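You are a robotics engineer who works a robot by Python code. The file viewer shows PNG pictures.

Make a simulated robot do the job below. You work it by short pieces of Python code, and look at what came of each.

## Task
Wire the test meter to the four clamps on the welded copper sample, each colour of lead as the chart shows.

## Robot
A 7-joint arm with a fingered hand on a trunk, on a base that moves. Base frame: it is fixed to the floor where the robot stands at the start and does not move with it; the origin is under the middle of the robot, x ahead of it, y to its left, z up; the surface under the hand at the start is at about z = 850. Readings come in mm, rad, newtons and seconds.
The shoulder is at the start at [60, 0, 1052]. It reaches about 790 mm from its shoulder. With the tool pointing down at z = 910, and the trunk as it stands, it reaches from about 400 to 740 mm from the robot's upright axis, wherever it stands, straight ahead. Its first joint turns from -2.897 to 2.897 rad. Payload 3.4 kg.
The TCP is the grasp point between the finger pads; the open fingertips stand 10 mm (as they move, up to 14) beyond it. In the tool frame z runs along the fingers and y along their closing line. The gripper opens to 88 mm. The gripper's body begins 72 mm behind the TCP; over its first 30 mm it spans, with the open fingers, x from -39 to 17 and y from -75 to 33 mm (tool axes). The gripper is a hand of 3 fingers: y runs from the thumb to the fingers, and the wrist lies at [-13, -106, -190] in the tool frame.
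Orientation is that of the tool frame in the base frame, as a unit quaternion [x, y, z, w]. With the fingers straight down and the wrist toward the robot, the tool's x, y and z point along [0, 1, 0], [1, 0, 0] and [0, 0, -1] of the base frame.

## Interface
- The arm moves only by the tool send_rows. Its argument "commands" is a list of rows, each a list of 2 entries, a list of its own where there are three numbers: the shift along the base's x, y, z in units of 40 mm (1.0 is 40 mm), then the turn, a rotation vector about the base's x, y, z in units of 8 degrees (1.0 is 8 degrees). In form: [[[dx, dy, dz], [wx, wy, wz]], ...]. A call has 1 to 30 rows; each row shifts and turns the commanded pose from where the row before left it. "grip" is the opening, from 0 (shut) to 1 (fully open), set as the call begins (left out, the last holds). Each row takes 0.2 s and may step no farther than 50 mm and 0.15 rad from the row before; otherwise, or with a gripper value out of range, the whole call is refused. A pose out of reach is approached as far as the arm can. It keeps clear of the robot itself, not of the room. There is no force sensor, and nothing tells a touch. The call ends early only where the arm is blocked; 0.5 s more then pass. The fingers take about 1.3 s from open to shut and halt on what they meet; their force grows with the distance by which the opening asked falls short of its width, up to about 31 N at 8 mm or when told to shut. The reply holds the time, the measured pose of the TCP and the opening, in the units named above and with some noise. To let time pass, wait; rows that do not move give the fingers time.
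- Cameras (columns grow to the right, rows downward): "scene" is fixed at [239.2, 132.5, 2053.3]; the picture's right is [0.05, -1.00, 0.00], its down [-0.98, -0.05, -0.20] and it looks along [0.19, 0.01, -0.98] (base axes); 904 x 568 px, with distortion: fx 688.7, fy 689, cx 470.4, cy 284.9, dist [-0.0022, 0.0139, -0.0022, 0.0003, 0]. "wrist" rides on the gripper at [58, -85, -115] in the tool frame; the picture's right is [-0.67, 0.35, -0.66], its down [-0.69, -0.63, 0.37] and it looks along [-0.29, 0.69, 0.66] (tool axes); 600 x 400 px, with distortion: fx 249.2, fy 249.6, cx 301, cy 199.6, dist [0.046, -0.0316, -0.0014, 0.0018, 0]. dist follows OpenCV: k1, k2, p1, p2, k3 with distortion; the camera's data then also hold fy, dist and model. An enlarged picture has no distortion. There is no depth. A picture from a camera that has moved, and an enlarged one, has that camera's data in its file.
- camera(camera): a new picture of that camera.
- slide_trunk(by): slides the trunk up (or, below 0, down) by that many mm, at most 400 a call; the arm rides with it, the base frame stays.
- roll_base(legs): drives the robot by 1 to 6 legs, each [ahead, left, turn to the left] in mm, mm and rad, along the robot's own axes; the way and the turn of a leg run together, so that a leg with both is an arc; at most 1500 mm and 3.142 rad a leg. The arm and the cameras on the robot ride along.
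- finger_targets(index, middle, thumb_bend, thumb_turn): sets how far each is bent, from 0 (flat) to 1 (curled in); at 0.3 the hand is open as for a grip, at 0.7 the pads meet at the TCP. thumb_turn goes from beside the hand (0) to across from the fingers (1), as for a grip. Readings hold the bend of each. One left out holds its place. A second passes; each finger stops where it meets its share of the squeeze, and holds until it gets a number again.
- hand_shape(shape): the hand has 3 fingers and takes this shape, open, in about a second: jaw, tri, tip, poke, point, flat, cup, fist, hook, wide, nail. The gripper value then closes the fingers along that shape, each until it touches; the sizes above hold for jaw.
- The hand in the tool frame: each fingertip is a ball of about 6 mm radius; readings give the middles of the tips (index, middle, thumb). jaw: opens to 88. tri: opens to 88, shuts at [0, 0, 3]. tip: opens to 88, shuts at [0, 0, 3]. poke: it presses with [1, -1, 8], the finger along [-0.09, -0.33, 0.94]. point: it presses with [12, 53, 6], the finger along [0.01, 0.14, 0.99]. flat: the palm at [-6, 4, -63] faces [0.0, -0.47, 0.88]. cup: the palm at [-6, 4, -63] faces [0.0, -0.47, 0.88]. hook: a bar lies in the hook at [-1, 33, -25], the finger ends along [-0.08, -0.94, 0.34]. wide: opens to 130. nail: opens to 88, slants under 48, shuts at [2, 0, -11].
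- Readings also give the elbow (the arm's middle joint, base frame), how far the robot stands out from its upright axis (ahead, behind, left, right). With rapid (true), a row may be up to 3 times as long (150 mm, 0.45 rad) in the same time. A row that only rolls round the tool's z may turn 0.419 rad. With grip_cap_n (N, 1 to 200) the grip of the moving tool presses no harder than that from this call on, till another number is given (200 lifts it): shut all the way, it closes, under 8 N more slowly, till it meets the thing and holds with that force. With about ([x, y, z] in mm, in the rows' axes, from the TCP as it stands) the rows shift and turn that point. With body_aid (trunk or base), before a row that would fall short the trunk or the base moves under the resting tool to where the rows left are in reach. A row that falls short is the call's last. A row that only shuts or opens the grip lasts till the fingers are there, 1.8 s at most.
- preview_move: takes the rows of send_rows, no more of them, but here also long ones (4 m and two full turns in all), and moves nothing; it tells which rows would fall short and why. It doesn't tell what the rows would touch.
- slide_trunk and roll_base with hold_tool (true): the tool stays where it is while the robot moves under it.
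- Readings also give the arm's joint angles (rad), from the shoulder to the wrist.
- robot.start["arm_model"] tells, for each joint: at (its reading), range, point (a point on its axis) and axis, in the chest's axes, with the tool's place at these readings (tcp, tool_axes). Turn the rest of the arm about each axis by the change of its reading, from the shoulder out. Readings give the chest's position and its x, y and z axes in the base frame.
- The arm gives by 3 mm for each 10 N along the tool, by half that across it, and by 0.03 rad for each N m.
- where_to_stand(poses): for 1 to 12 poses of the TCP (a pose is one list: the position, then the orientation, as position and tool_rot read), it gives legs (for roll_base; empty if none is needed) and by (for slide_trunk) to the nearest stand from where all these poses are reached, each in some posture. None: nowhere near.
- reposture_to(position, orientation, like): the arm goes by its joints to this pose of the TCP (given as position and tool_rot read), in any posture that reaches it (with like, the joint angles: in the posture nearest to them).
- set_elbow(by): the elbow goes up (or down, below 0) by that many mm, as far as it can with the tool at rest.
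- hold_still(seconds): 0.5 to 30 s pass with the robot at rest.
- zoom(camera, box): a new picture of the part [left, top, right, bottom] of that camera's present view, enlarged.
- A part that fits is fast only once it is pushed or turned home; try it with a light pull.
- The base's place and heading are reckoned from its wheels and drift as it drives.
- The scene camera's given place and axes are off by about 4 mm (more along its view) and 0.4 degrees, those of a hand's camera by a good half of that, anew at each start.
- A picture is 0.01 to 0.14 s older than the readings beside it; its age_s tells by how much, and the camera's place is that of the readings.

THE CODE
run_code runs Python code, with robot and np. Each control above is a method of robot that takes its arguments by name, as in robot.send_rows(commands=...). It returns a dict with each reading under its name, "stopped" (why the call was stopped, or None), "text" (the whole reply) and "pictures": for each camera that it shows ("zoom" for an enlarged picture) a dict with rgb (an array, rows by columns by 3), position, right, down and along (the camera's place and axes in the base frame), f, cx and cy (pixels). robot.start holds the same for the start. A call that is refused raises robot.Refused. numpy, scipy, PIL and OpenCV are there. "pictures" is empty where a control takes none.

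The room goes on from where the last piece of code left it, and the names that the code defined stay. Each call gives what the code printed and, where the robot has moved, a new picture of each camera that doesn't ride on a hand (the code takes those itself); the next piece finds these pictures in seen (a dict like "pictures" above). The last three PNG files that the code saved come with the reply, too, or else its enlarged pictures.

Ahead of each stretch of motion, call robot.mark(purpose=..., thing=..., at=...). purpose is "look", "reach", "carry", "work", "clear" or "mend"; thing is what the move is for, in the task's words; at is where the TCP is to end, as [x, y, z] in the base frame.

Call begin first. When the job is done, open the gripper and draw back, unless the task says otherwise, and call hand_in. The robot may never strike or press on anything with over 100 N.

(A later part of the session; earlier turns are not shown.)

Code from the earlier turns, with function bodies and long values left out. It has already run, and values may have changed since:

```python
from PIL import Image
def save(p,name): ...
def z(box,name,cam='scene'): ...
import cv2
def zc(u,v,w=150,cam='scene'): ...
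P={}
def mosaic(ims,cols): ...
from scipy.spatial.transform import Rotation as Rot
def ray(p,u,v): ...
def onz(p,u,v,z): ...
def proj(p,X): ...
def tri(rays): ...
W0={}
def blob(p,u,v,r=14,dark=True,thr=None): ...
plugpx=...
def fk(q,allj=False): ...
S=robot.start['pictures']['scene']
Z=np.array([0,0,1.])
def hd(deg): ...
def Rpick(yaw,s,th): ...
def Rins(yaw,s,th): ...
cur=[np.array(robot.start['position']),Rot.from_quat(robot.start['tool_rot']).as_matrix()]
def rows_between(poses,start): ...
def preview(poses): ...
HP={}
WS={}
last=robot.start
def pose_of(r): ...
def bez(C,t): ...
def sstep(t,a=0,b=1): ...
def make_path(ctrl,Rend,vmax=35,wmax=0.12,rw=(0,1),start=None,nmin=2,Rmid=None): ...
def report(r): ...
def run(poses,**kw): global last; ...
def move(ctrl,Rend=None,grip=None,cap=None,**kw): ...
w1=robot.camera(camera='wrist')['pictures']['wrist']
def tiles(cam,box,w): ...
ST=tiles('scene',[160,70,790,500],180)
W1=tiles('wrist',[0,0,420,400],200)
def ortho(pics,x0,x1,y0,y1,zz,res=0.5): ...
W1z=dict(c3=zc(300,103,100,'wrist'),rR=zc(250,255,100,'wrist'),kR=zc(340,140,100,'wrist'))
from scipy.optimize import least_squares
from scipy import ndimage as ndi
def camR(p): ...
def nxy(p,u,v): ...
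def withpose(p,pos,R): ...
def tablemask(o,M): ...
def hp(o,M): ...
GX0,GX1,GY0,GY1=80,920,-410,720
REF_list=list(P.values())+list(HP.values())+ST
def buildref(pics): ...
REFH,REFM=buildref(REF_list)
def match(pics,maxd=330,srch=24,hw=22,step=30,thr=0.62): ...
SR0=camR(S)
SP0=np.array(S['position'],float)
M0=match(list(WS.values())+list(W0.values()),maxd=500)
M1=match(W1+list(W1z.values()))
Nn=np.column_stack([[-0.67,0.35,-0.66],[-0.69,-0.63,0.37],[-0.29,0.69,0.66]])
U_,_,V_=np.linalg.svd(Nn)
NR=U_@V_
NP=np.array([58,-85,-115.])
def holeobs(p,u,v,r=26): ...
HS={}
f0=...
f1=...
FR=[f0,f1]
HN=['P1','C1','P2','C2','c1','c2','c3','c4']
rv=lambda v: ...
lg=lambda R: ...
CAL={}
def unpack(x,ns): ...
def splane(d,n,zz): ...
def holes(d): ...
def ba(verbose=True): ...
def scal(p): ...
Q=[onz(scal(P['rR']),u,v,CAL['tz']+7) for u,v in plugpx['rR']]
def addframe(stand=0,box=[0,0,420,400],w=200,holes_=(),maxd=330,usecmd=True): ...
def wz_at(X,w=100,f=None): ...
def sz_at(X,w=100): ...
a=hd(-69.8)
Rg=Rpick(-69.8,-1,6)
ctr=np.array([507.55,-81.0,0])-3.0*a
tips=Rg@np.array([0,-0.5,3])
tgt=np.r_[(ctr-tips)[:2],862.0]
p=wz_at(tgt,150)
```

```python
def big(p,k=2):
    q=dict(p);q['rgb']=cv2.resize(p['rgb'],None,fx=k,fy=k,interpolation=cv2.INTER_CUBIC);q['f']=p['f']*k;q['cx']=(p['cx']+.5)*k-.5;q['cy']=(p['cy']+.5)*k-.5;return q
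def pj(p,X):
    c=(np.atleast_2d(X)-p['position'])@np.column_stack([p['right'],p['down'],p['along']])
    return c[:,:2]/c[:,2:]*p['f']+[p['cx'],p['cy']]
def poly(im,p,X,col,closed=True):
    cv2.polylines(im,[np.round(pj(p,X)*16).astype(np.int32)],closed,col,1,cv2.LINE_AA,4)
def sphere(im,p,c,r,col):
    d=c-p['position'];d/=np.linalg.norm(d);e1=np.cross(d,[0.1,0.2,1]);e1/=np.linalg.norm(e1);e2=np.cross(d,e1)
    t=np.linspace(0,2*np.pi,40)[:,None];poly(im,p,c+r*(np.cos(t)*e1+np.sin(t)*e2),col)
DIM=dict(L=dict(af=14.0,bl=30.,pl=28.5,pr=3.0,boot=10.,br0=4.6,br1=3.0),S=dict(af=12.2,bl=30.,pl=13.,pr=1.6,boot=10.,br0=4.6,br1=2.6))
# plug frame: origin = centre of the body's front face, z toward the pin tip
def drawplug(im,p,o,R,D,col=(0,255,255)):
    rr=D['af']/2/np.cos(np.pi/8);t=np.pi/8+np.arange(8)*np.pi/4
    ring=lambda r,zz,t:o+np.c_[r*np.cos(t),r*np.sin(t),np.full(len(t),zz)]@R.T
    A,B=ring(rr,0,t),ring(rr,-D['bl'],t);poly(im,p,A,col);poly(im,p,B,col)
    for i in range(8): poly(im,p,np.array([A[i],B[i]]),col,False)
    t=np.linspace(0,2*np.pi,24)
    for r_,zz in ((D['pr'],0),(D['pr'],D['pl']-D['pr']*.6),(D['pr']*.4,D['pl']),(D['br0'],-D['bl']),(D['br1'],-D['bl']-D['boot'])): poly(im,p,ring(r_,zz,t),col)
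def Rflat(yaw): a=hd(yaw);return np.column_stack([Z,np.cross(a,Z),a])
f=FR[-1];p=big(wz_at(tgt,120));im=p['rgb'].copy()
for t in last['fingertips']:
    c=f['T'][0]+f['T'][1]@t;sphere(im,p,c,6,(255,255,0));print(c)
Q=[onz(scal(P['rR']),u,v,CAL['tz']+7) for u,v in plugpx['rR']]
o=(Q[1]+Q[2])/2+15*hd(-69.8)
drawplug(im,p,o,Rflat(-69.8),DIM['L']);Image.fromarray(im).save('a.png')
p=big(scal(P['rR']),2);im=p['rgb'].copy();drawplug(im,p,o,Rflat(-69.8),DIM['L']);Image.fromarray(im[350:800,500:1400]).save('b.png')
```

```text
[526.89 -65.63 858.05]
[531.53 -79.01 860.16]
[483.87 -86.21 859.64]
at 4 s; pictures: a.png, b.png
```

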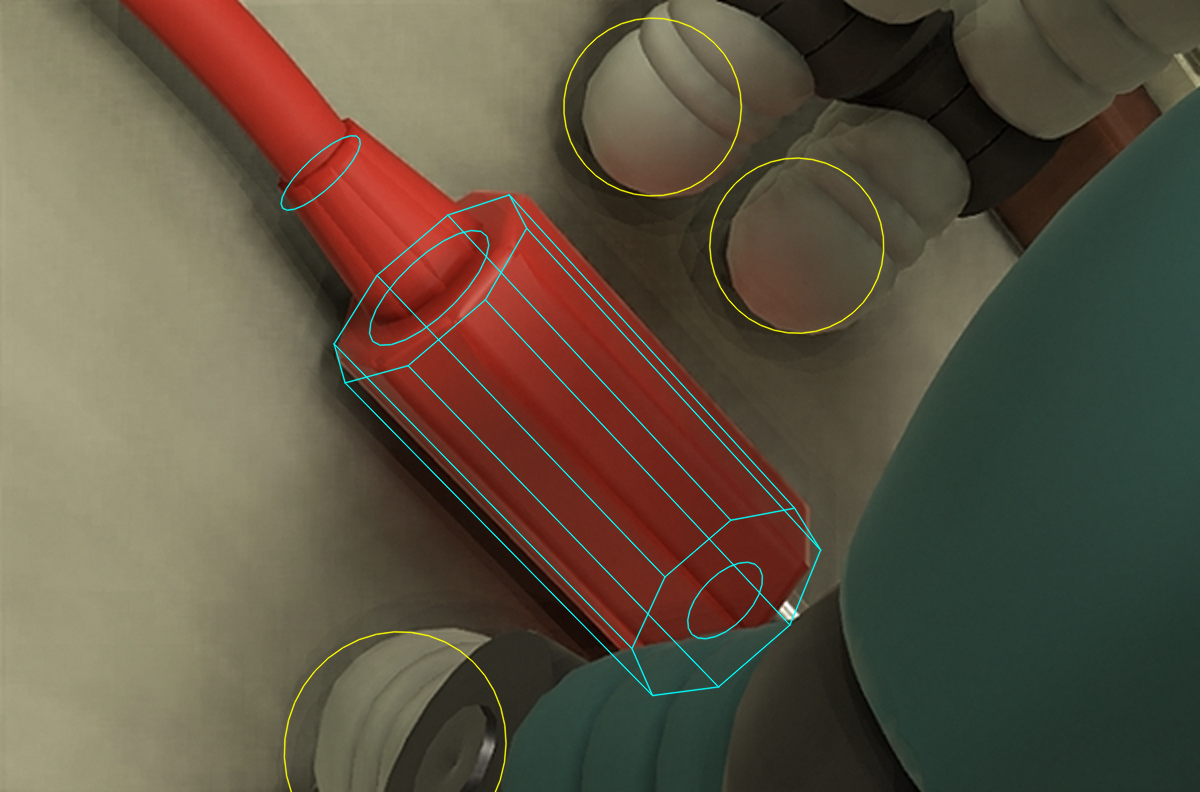

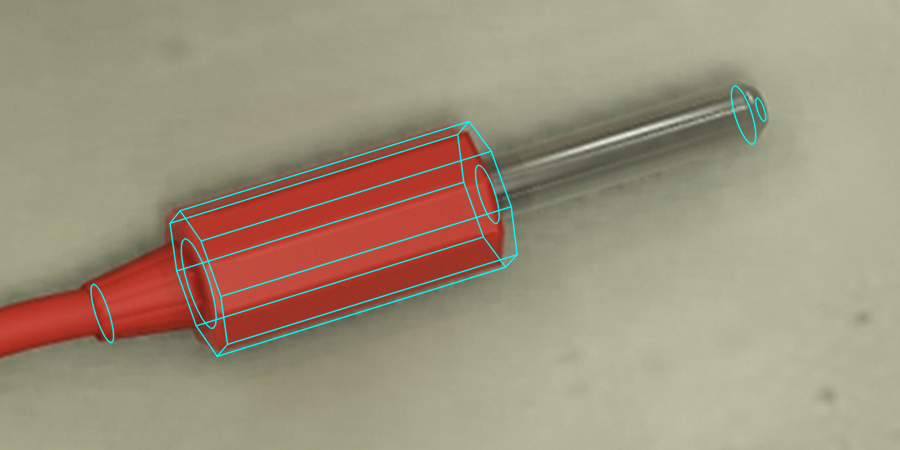

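```python
r=run([(cur[0]+[0,0,-1.5],cur[1])]+[(cur[0]+[0,0,-1.5],cur[1])]*4,grip=0)
print(r['bend'])
f=addframe();ba(1)
def showtips(p,f,im):
    for t in last['fingertips']:
        c=f['T'][0]+f['T'][1]@t;sphere(im,p,c,6,(255,255,0));print('tip',c)
p=big(wz_at(tgt,120));im=p['rgb'].copy();showtips(p,f,im);drawplug(im,p,o,Rflat(-69.8),DIM['L']);Image.fromarray(im).save('a.png')
```

```text
t 5.5 pos [507.1 -78.6 860.9] err [ 0.22 -0.88  0.4 ] roterr(deg) [-0.39  0.26  0.11] w 12.1 stopped None
  tips [[4.7, 8.2, 2.6], [-8.9, 9.2, 3.3], [0.2, -13.9, 2.4]] q [-0.298, 0.545, -0.677, 2.025, 1.564, 0.571, -1.955]
[0.68, 0.68, 0.62, 1.0]
scene [-0.13  0.92 -2.02  1.5  -1.64 -3.61] tz 850.66+-1.82 zc 912.93 zm 930.00+-5.00 mount [-0.    0.78 -0.13  1.47  0.03 -2.12] sd [1.42 1.61 1.76 1.62 1.58 3.64] nom [ 0.09  0.14  0.36  2.65  2.96 -1.7 ] stands []
 true-cmd [ 0.28 -0.63 -0.17] [-0.22  0.19  0.1 ] true-meas [ 0.06  0.25 -0.57] [ 0.17 -0.07 -0.01] true-pic [ 0.01 -0.34  0.25] [-0.02 -0.03  0.02] med 0.04 210 {}
tip [513.31 -71.38 857.21]
tip [518.97 -83.79 857.96]
tip [494.13 -83.23 857.99]
at 6 s; pictures: scene, a.png
```

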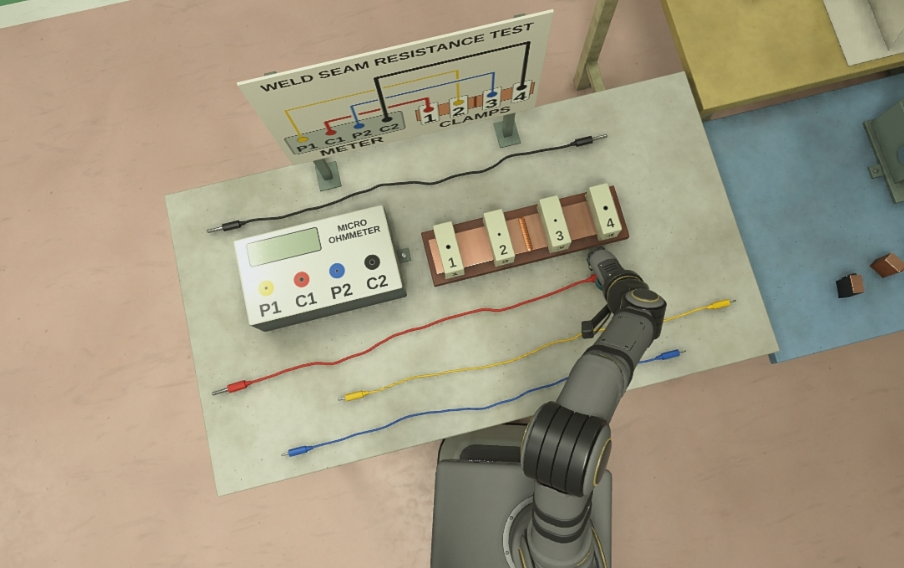

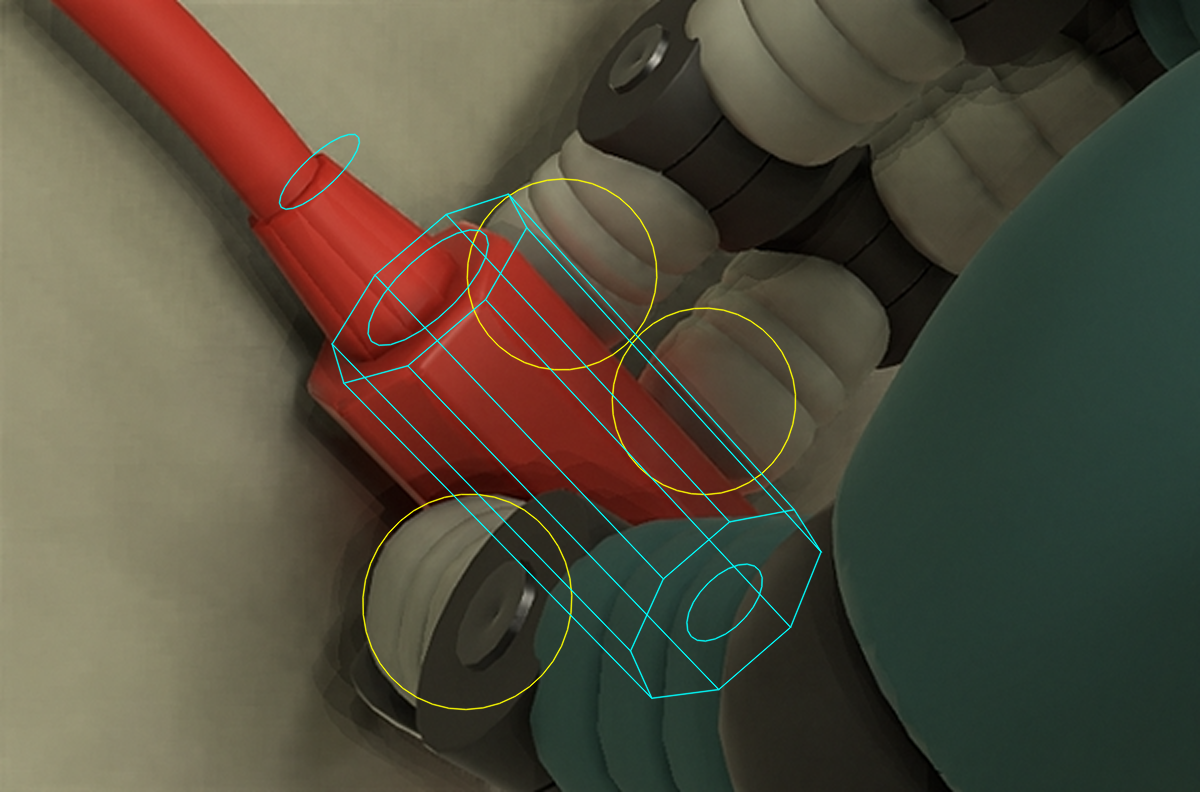

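```python
Ri=Rins(70,-1,6)
tipT=np.array([-46.2,-2.6,8.1])
H=CAL['H']['c1']
hov=H+[0,0,12]-Ri@tipT;print(hov)
path=make_path([cur[0]+[0,0,120],[485,60,1010],hov+[-5,-20,25],hov],Ri,rw=(0.08,0.9),vmax=32,wmax=0.13)
print(len(path));preview(path)
robot.mark(purpose='carry',thing='red lead, right plug to clamp 1',at=list(map(float,hov-[0,0,40])))
r=run(path)
save(robot.camera(camera='wrist')['pictures']['wrist'],'w.png')
save(sz_at(hov,100),'a.png')
```

```text
[532.7  183.55 971.73]
17
every row is in reach
fingertips at the last pose, as now bent (base frame): [[542.0, 182.0, 976.0], [543.0, 181.0, 962.0], [521.0, 188.0, 971.0]]
t 10.5 pos [534.1 180.8 971.6] err [ 1.4  -2.75 -0.13] roterr(deg) [-0.19 -0.1  -0.07] w 6.4 stopped None
  tips [[5.2, 6.5, 1.8], [-8.9, 8.1, 1.9], [1.1, -12.4, 2.5]] q [-0.459, 0.585, -0.344, 2.213, 2.702, 1.225, -1.311]
at 10 s; pictures: scene, w.png, a.png
```

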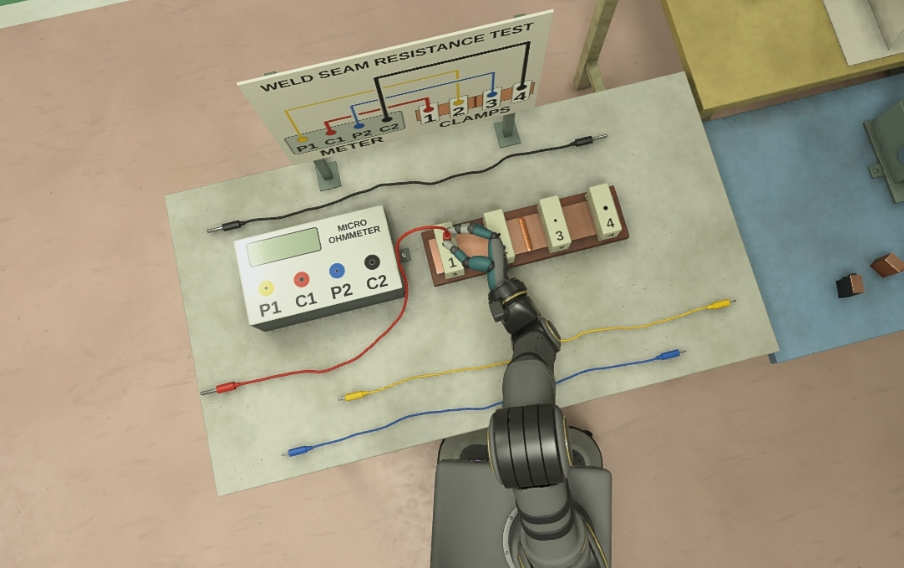

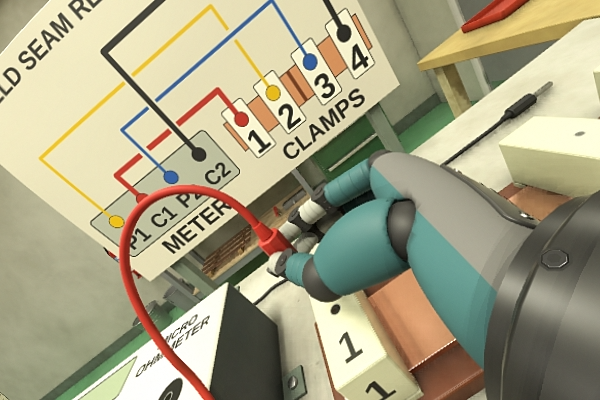

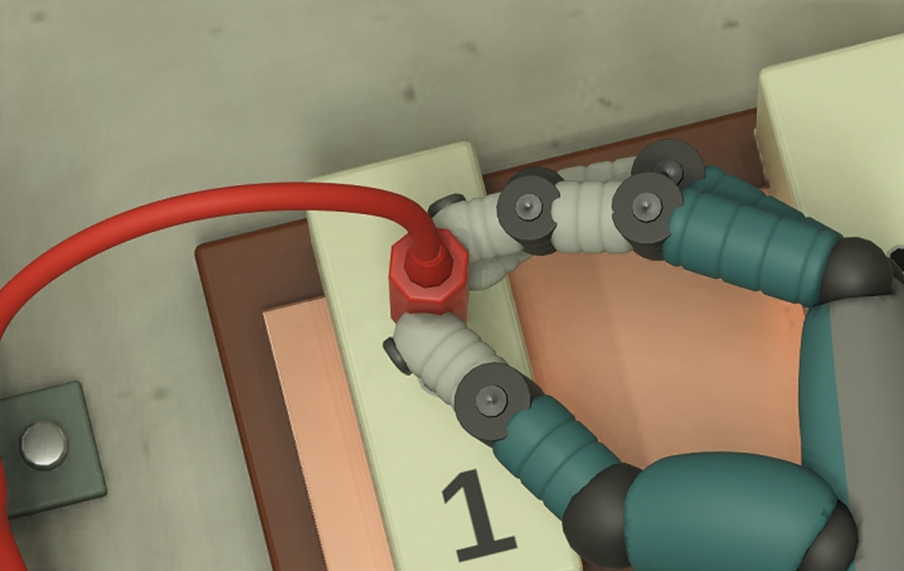

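```python
f=addframe(box=[0,0,600,400],maxd=450);print(len(f['M']))
def addholes(f,names,w=100):
    out=[]
    for k in names:
        p=wz_at(CAL['H'][k],w,f);u,v=pj(p,CAL['H'][k])[0]
        g=cv2.GaussianBlur(cv2.cvtColor(p['rgb'],cv2.COLOR_RGB2GRAY),(0,0),2)
        u,v=int(u),int(v);R_=30
        s=g[max(0,v-R_):v+R_,max(0,u-R_):u+R_];a,b=np.unravel_index(s.argmin(),s.shape);a+=max(0,v-R_);b+=max(0,u-R_)
        bb=blob(p,b,a,min(50,a,b,395-a,599-b));f['H'][k]=nxy(p,*bb[:2]);print(k,(u,v),bb)
        im=p['rgb'].copy();cv2.drawMarker(im,(int(round(bb[0])),int(round(bb[1]))),(0,255,0),cv2.MARKER_CROSS,8);out.append(im)
    return out
ims=addholes(f,['c1','c3'])
ba(1)
Image.fromarray(mosaic(ims,2)).save('c.png')
pw=big(wz_at(cur[0],130),2);ps=big(sz_at(cur[0],50),1)
save(pw,'a.png');save(ps,'b.png')
print(last['bend'],f['T'][0])
```

```text
164
c1 (300, 198) (np.float64(315.7638376383764), np.float64(203.4419844198442), np.float64(55.72639634508104))
c3 (455, 201) (np.float64(461.757359500446), np.float64(216.4977698483497), np.float64(37.77964438223469))
scene [ 0.36  1.26 -2.76  1.55 -1.26 -4.28] tz 850.26+-0.89 zc 912.49 zm 930.00+-5.00 mount [ 0.43  0.77  0.32  1.3  -0.18 -1.15] sd [0.66 1.39 0.71 1.43 1.42 1.81] nom [-0.    0.19  0.41  2.07  2.53 -1.29] stands []
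 true-cmd [ 1.03 -1.38 -0.58] [-0.13 -0.02 -0.12] true-meas [-0.38  1.37 -0.45] [ 0.06  0.07 -0.06] true-pic [-0.85 -0.    1.71] [0.   0.06 0.1 ] med 0.09 164 {'c1': array([-0.09,  0.06]), 'c3': array([ 0.02, -0.02])}
[0.69, 0.7, 0.63, 1.0] [533.72 182.17 971.15]
at 10 s; pictures: c.png, a.png, b.png
```

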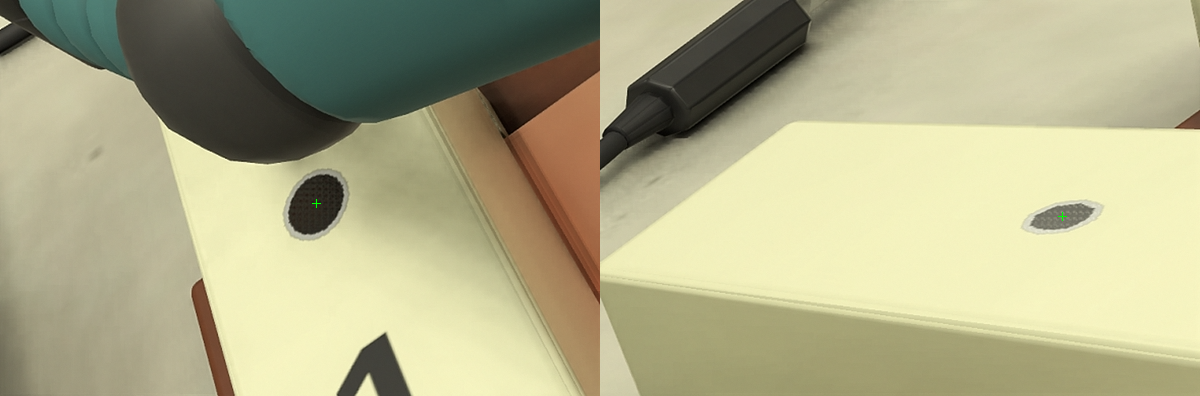

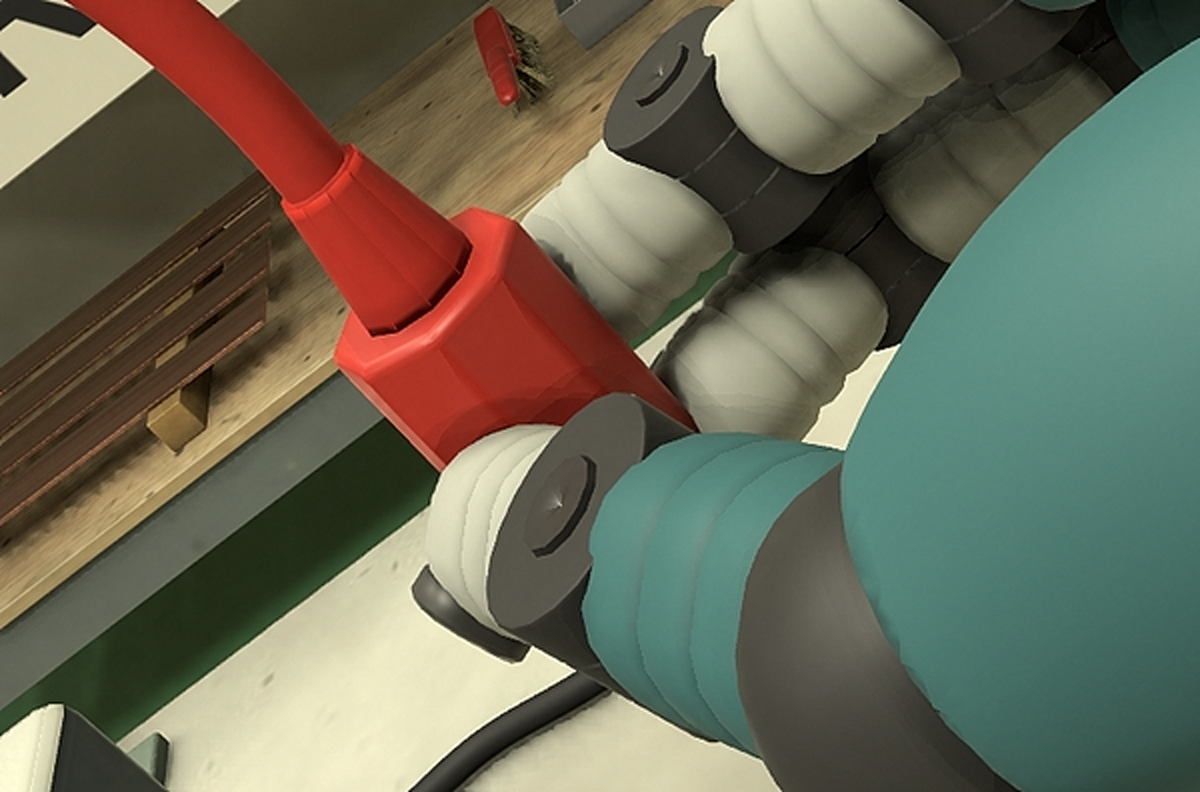

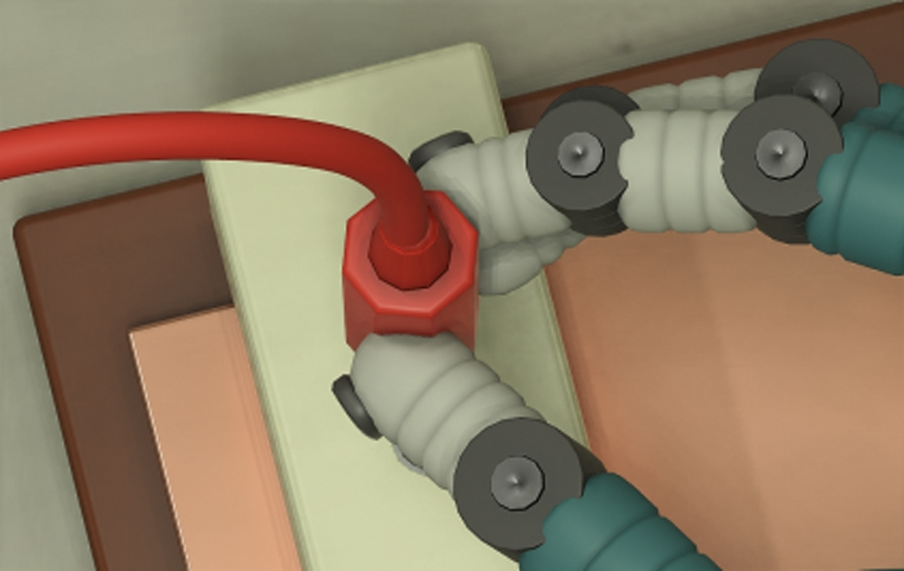

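```python
def score(rgb,col):
    f=cv2.GaussianBlur(rgb.astype(np.float32),(0,0),0.8)+4;r,g,b=f[...,0],f[...,1],f[...,2]
    if col=='r': return (r-np.maximum(g,b)*1.7-10)
    if col=='y': return (np.minimum(r,g*1.15)-1.9*b-15)
    if col=='b': return (b-1.45*r-8)*(b>g*1.1)-(b<=g*1.1)*5
    if col=='k': return KTHR-f.max(2)
KTHR=95
def edgepts(p,col,step=3):
    s=score(p['rgb'],col);m=(s>0).astype(np.uint8)
    cs,_=cv2.findContours(m,cv2.RETR_LIST,cv2.CHAIN_APPROX_NONE)
    E=[c[:,0][::step] for c in cs if len(c)>60]
    if not E: return np.zeros((0,2))
    E=np.concatenate(E).astype(float);h,w=m.shape
    E=E[(E[:,0]>5)&(E[:,1]>5)&(E[:,0]<w-6)&(E[:,1]<h-6)]
    mb=cv2.GaussianBlur(m.astype(np.float32),(0,0),2);gy,gx=np.gradient(mb)
    n=-np.c_[gx[E[:,1].astype(int),E[:,0].astype(int)],gy[E[:,1].astype(int),E[:,0].astype(int)]];n/=np.linalg.norm(n,axis=1)[:,None]+1e-9
    # sub-pixel: centre of the colour step along the normal
    ts=np.arange(-3,4.01,.5);f=p['rgb'].astype(np.float32)
    XY=E[:,None,:]+ts[None,:,None]*n[:,None,:]
    pr=cv2.remap(f,XY[...,0].astype(np.float32),XY[...,1].astype(np.float32),cv2.INTER_LINEAR)
    g=np.linalg.norm(np.diff(pr,axis=1),axis=2)**2;tm=(ts[1:]+ts[:-1])/2
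    return E+n*((g*tm).sum(1)/(g.sum(1)+1e-6))[:,None]
t8=np.pi/8+np.arange(8)*np.pi/4;t24=np.arange(24)*np.pi/12
def ringp(r,zz,t): return np.c_[r*np.cos(t),r*np.sin(t),np.full(len(t),zz)]
def parts(D):
    rr=D['af']/2/np.cos(np.pi/8);bv=D.get('bv',.7);bf=D.get('bf',.2)
    body=np.r_[ringp(rr-bf,0,t8),ringp(rr,-bf,t8),ringp(rr,-D['bl']+bv,t8),ringp(rr-bv,-D['bl'],t8)]
    boot=np.r_[ringp(D['br0'],-D['bl'],t24),ringp(D['br1'],-D['bl']-D['boot'],t24)]
    pin=np.r_[ringp(D['pr'],0,t24),ringp(D['pr'],D['pl']-D['pr']*.6,t24),ringp(D['pr']*.45,D['pl'],t24)]
    return body,boot,pin
from scipy.spatial import ConvexHull
def sdist(uv,E):
    eq=ConvexHull(uv).equations
    return (E@eq[:,:2].T+eq[:,2]).max(1)
def curve_d(uv,E):
    A=uv;B=np.roll(uv,-1,0);d=B-A
    t=np.clip(((E[:,None]-A)*d).sum(2)/((d*d).sum(1)+1e-9),0,1)
    return np.linalg.norm(E[:,None]-(A+t[...,None]*d),axis=2).min(1)
t48=np.arange(48)*np.pi/24
def plugres(views,o,R,D):
    out=[];B=parts(D)
    for V in views:
        p=V['p'];sc=((o-p['position'])@p['along'])/p['f'];uv=[pj(p,o+b@R.T) for b in B]
        if len(V['E']): out.append((np.minimum(sdist(uv[0],V['E']),sdist(uv[1],V['E']))*sc,V.get('w',1)))
        for k,pts in V.get('man',{}).items():
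            pts=np.array(pts,float)
            if k=='pin': e=sdist(uv[2],pts)
            elif k=='body': e=sdist(uv[0],pts)
            elif k=='boot': e=sdist(uv[1],pts)
            elif k=='top': e=curve_d(pj(p,o+ringp(D['br1'],-D['bl']-D['boot'],t48)@R.T),pts)
            elif k=='base': e=curve_d(pj(p,o+ringp(D['br0'],-D['bl'],t48)@R.T),pts)
            elif k=='rear': e=curve_d(pj(p,o+ringp(D['af']/2/np.cos(np.pi/8)-D['bv']*.5,-D['bl']+D['bv']*.35,t8)@R.T),pts)
            elif k=='topc': e=(pj(p,o+R[:,2]*(-D['bl']-D['boot']))-pts).ravel()
            elif k=='basec': e=(pj(p,o+R[:,2]*(-D['bl']))-pts).ravel()
            elif k=='tip': e=(pj(p,o+R[:,2]*D['pl'])-pts).ravel()
            out.append((e*sc,-3))
    return out
def fitplug(views,o,R,D,free=(),gates=(3,1.5,.7,.4),prior=(10,.3),verbose=True,extra=None):
    D=dict(D);o=np.array(o,float);o0,R0_=o.copy(),R.copy();c=-25
    for V in views: V.setdefault('E0',V['E'])
    for g in gates:
        for V in views:
            V['E']=V['E0']
            if len(V['E']): e=plugres([dict(p=V['p'],E=V['E'])],o,R,D)[0][0];V['E']=V['E0'][abs(e)<g]
        def un(x):
            R2=rv(x[3:6]/50)@R;o2=o+c*R[:,2]+x[:3]-c*R2[:,2];D2=dict(D)
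            for i,k in enumerate(free): D2[k]=D[k]+x[6+i]
            return o2,R2,D2
        def res(x):
            o2,R2,D2=un(x);r=[]
            for e,w in plugres(views,o2,R2,D2):
                if w>0: s=g/4;e=e/s;r.append(np.sign(e)*np.sqrt(np.log1p(e*e))*s/.1*w*.5)
                else: r.append(e/.1*-w*.5)
            r+=[(o2-o0)/prior[0],lg(R2@R0_.T)/prior[1],x[6:]/1.]
            if extra: r.append(extra(o2,R2))
            return np.concatenate(r)
        s=least_squares(res,np.zeros(6+len(free)),diff_step=None,x_scale=1.0);o,R,D=un(s.x)
    if verbose:
        cov=np.linalg.inv(s.jac.T@s.jac);J=np.array([(un(s.x+1e-4*np.eye(len(s.x))[i])[0]+un(s.x+1e-4*np.eye(len(s.x))[i])[1][:,2]*D['pl']-o-R[:,2]*D['pl'])/1e-4 for i in range(len(s.x))])
        print('o',o,'axis',np.round(R[:,2],3).tolist(),'tip',o+R[:,2]*D['pl'],'sd',np.sqrt(np.diag(J.T@cov@J)),[(len(e),round(float(np.sqrt((e**2).mean())),2)) for e,w in plugres(views,o,R,D)],{k:round(D[k],2) for k in free})
    return o,R,D
def showfit(views,o,R,D,name,crop=260,k=2):
    ims=[]
    for V in views:
        p=V['p'];c=pj(p,o-R[:,2]*10)[0];sc=((o-p['position'])@p['along'])/p['f'];kk=sc*760/80 if k==2 else k
        A=np.array([[kk,0,380-kk*c[0]],[0,kk,380-kk*c[1]]]);im=cv2.warpAffine(p['rgb'],A,(760,760),flags=cv2.INTER_CUBIC)
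        q=dict(p);q['f']=p['f']*kk;q['cx']=p['cx']*kk+A[0,2];q['cy']=p['cy']*kk+A[1,2];q['rgb']=im.copy();V['shown']=q
        drawplug(im,q,o,R,D)
        for e in V['E']: cv2.circle(im,(int(round(e[0]*kk+A[0,2])),int(round(e[1]*kk+A[1,2]))),1,(255,0,255),-1)
        if 'hole' in V: poly(im,q,V['hole'][0]+ringp(V['hole'][1],0,t48),(0,255,0))
        ims.append(im)
    Image.fromarray(mosaic(ims,min(2,len(ims)) if len(ims)!=3 else 3)).save(name)
def view(p,col,**k): return dict(p=p,E=edgepts(p,col),**k)
DIM['L'].update(bv=.7,bf=.2);DIM['S'].update(bv=.7,bf=.2)
vs=[view(scal(P['rR']),'r',man=dict(tip=[(1536.5-904,799-571)])),view(withpose(W1z['rR'],*FR[1]['cam']),'r'),view(withpose(WS['rR'],*FR[0]['cam']),'r')]
Q=[onz(scal(P['rR']),u,v,CAL['tz']+7) for u,v in plugpx['rR']];o=(Q[1]+Q[2])/2+15*hd(-69.8)
o,R,D=fitplug(vs,o,Rflat(-69.8),DIM['L'],free=('af','bl','br0','br1','boot','pl','bv'));print(R)
showfit(vs,o,R,D,'a.png')
DL=D
vs2=[view(sz_at(cur[0],75),'r'),view(wz_at(cur[0],110),'r')]
T=FR[-1]['T'];o2=T[0]+T[1]@[-17.9,-2.6,5.2];R2=np.column_stack([hd(0),hd(-90),-Z])
o2,R2,_=fitplug(vs2,o2,R2,DL,gates=(4,3,1.5,.7,.4));showfit(vs2,o2,R2,DL,'b.png');print(CAL['H']['c1'])
```

```text
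o [511.8  -93.37 859.17] axis [0.337, -0.941, 0.029] tip [ 521.78 -121.22  860.03] sd [ 22.02 100.19 590.93] [(160, 0.08), (2, 0.02), (213, 0.15), (118, 0.14)] {'af': np.float64(13.31), 'bl': np.float64(29.71), 'br0': np.float64(4.38), 'br1': np.float64(2.5), 'boot': np.float64(12.44), 'pl': np.float64(29.6), 'bv': np.float64(-0.07)}
[[ 0.11 -0.93  0.34]
 [ 0.07 -0.33 -0.94]
 [ 0.99  0.13  0.03]]
o [533.95 188.59 955.57] axis [0.047, 0.035, -0.998] tip [535.33 189.62 926.02] sd [3081.5    41.17  187.72] [(84, 0.15), (140, 0.15)] {}
[531.34 187.65 912.49]
at 10 s; pictures: b.png
```

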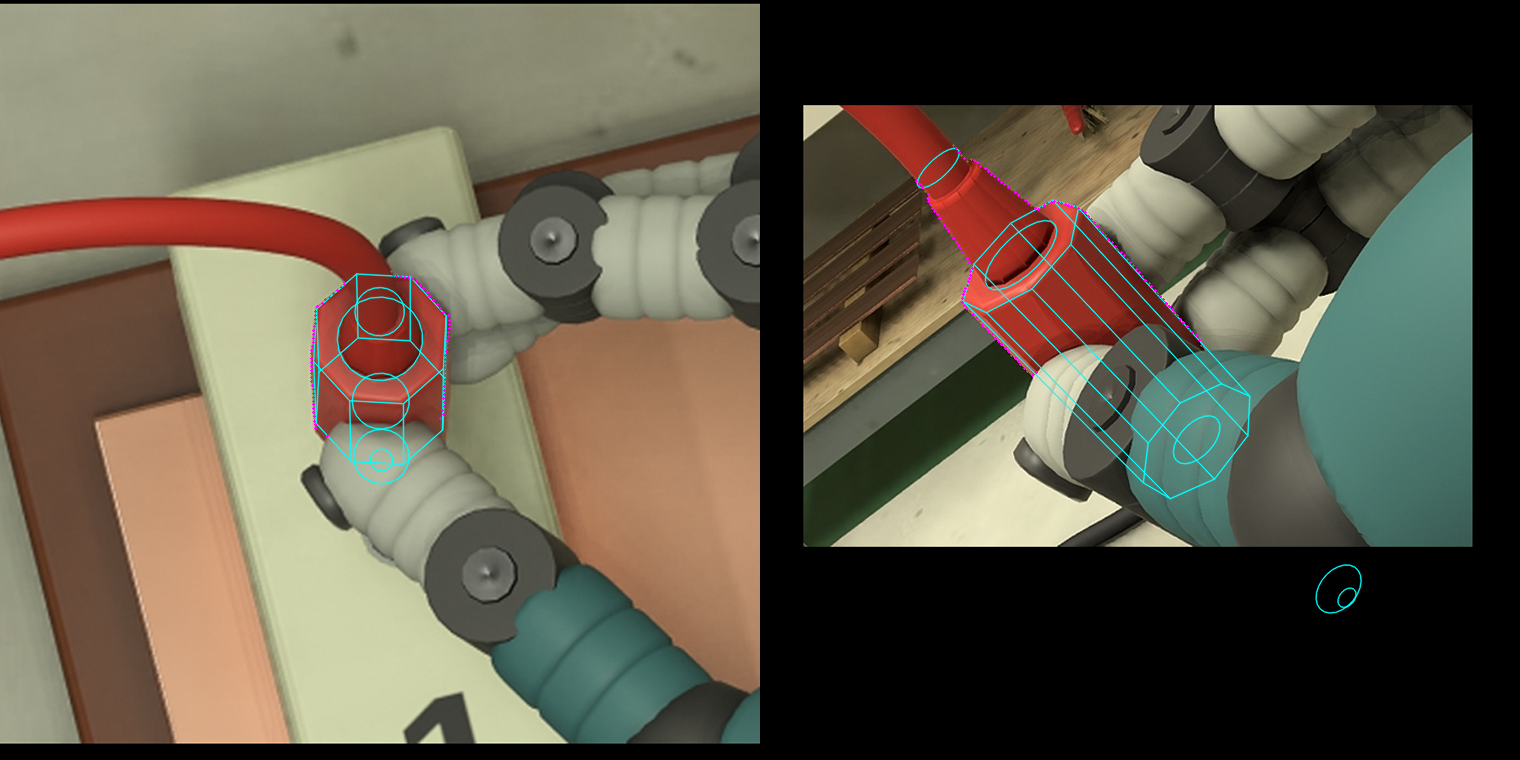

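```python
import inspect
vs=[view(scal(P['rR']),'r',man=dict(tip=[(1536.5-904,799-571)])),view(withpose(W1z['rR'],*FR[1]['cam']),'r',man=dict(top=[(710-600,82),(744-600,49)])),view(withpose(WS['rR'],*FR[0]['cam']),'r')]
D0=dict(DIM['L']);D0.update(af=13.5,br0=4.4,br1=3.0,pl=29.5,bv=.6)
o=(Q[1]+Q[2])/2+15*hd(-69.8)
o,R,D=fitplug(vs,o,Rflat(-69.8),D0,free=('af','bl','br0','br1','boot','pl','bf'),gates=(3,1.5,.7,.4,.3));print(R)
showfit(vs,o,R,D,'a.png')
Image.fromarray(mosaic([big(P['rR'],3)['rgb'][550:1150,800:2000],big(P['kR'],3)['rgb'][550:1150,800:2000],big(P['yR'],3)['rgb'][550:1150,800:2000]],1)).save('b.png')
```

```text
o [511.82 -93.41 859.14] axis [0.338, -0.941, 0.025] tip [ 521.83 -121.24  859.89] sd [41.68  3.14 68.9 ] [(156, 0.08), (2, 0.01), (197, 0.13), (2, 0.05), (111, 0.12)] {'af': np.float64(13.37), 'bl': np.float64(30.09), 'br0': np.float64(4.3), 'br1': np.float64(2.82), 'boot': np.float64(10.21), 'pl': np.float64(29.59), 'bf': np.float64(0.4)}
[[ 0.12 -0.93  0.34]
 [ 0.07 -0.33 -0.94]
 [ 0.99  0.14  0.03]]
at 10 s; pictures: b.png
```

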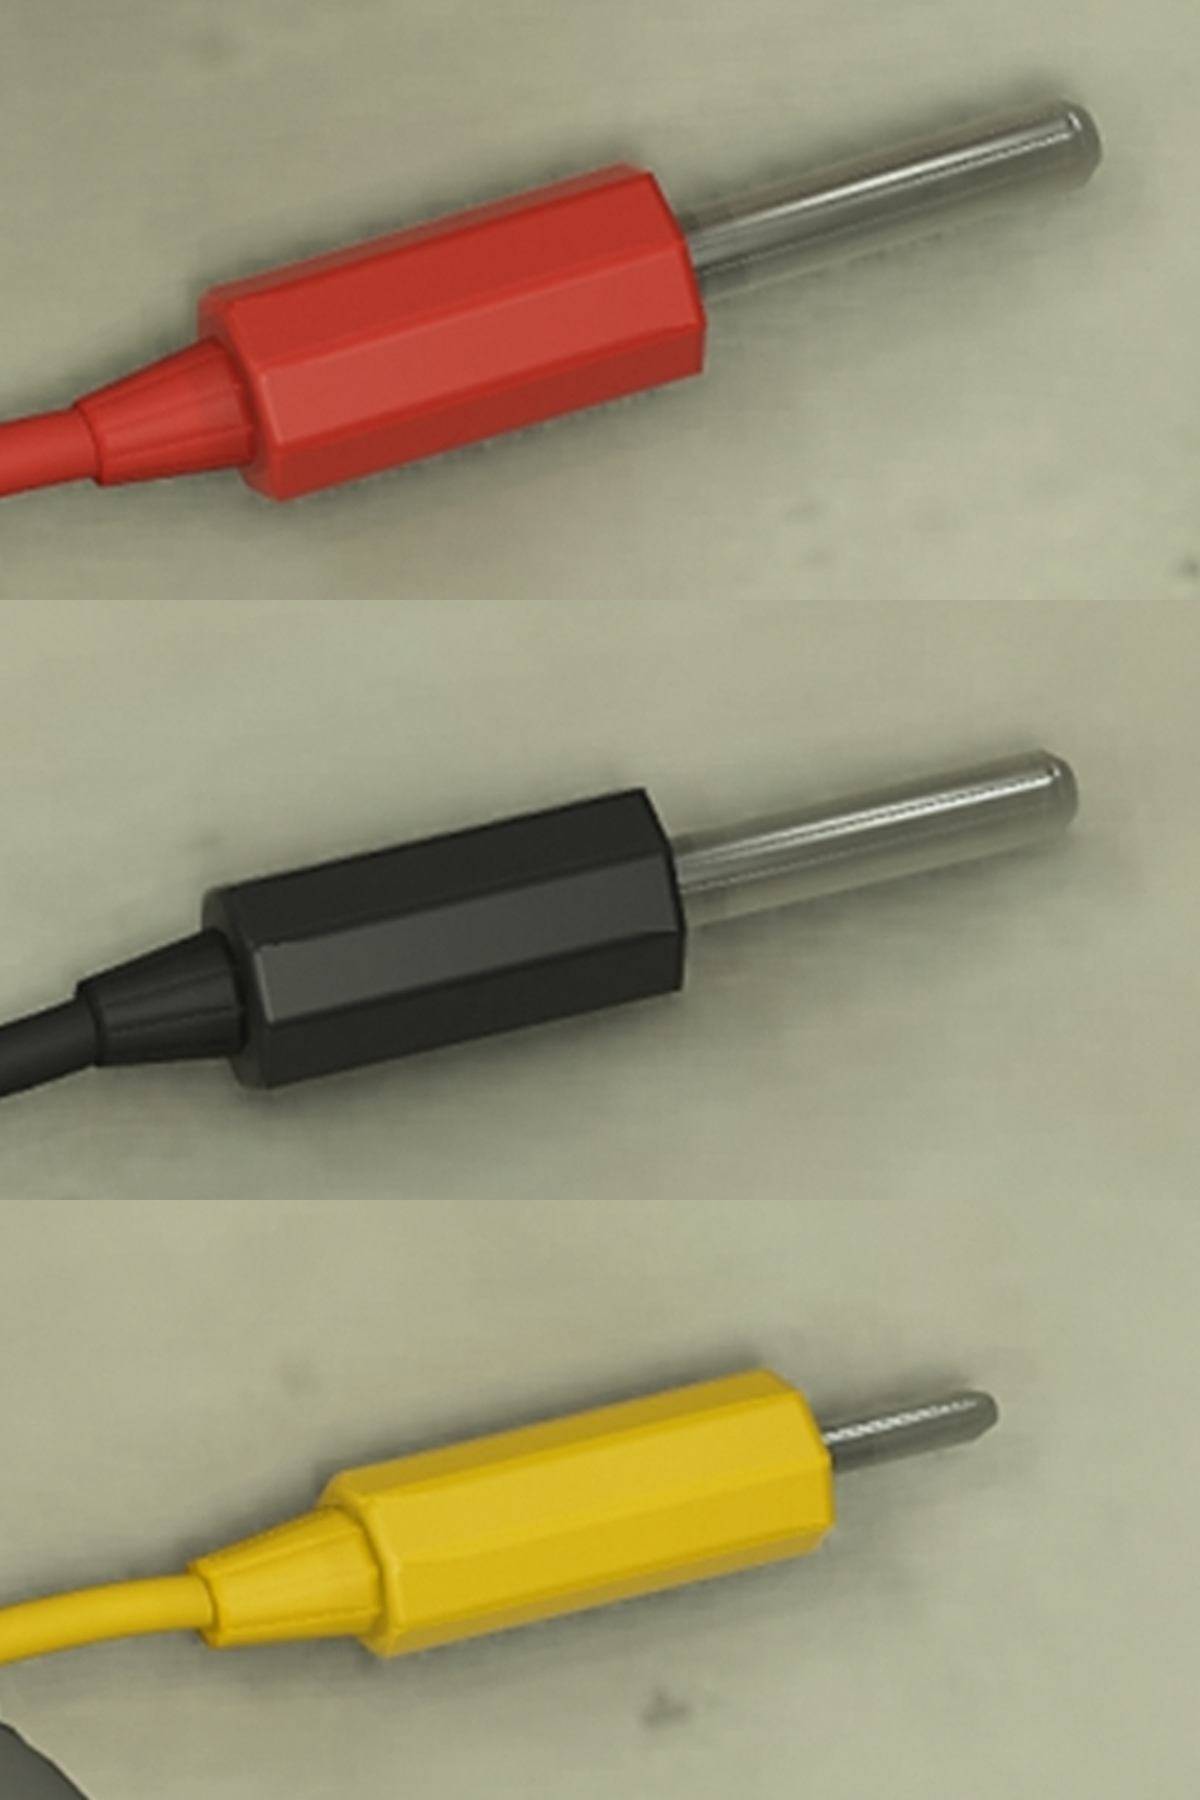

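```python
def showfit(views,o,R,D,name,span=80,tips=True,cz=-10):
    ims=[]
    for V in views:
        p=V['p'];c=pj(p,o+R[:,2]*cz)[0];sc=((o-p['position'])@p['along'])/p['f'];kk=sc*760/span
        A=np.array([[kk,0,380-kk*c[0]],[0,kk,380-kk*c[1]]]);im=cv2.warpAffine(p['rgb'],A,(760,760),flags=cv2.INTER_CUBIC)
        q=dict(p);q['f']=p['f']*kk;q['cx']=p['cx']*kk+A[0,2];q['cy']=p['cy']*kk+A[1,2];q['rgb']=im.copy();V['shown']=q
        drawplug(im,q,o,R,D)
        for e in V['E']: cv2.circle(im,(int(round(e[0]*kk+A[0,2])),int(round(e[1]*kk+A[1,2]))),1,(255,0,255),-1)
        if 'hole' in V: poly(im,q,V['hole'][0]+ringp(V['hole'][1],0,t48),(0,255,0))
        if tips:
            for t in last['fingertips']: sphere(im,q,FR[-1]['T'][0]+FR[-1]['T'][1]@t,6,(255,255,0))
        ims.append(im)
    Image.fromarray(mosaic(ims,2)).save(name)
showfit(vs,o,R,D,'a.png',tips=False,cz=-5)
DL=dict(D);DL['bv']=.6
vs2=[view(ps,'r',man=dict(top=[(381,236),(438,236),(410,255)],base=[(370,255),(450,255),(410,290),(383,282),(438,281)],rear=[(380,310),(435,311),(346,275),(475,279),(408,312)])),
     view(pw,'r',man=dict(top=[(283,205),(353,145),(322,195)],base=[(372,333),(472,245),(435,303)]))]
o2,R2,_=fitplug(vs2,o2,R2,DL,gates=(1.5,.7,.4,.3));showfit(vs2,o2,R2,DL,'b.png',span=60);print(CAL['H']['c1'])
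def intool(o,R,D):
    T=FR[-1]['T'];ot=T[1].T@(o-T[0]);at=T[1].T@R[:,2];print('in tool: front',ot,'axis',np.round(at,3).tolist())
    for t in last['fingertips']:
        d=np.array(t)-ot;s=d@at;print('   tip along %.1f'%s,'off',d-s*at,'%.1f'%np.linalg.norm(d-s*at))
intool(o2,R2,DL)
```

```text
o [533.67 188.54 955.72] axis [0.043, 0.038, -0.998] tip [534.95 189.68 926.18] sd [337.72 403.37  47.94] [(88, 0.18), (3, 0.2), (5, 0.1), (5, 0.23), (229, 0.1), (3, 0.13), (3, 0.12)] {}
[531.34 187.65 912.49]
in tool: front [-14.71  -2.26   7.58] axis [-0.987, 0.026, 0.157]
   tip along -20.3 off [-0.16  9.3  -2.58] 9.7
   tip along -6.4 off [-0.46 10.53 -4.68] 11.5
   tip along -16.7 off [-0.65 -9.7  -2.46] 10.0
at 10 s; pictures: a.png, b.png
```

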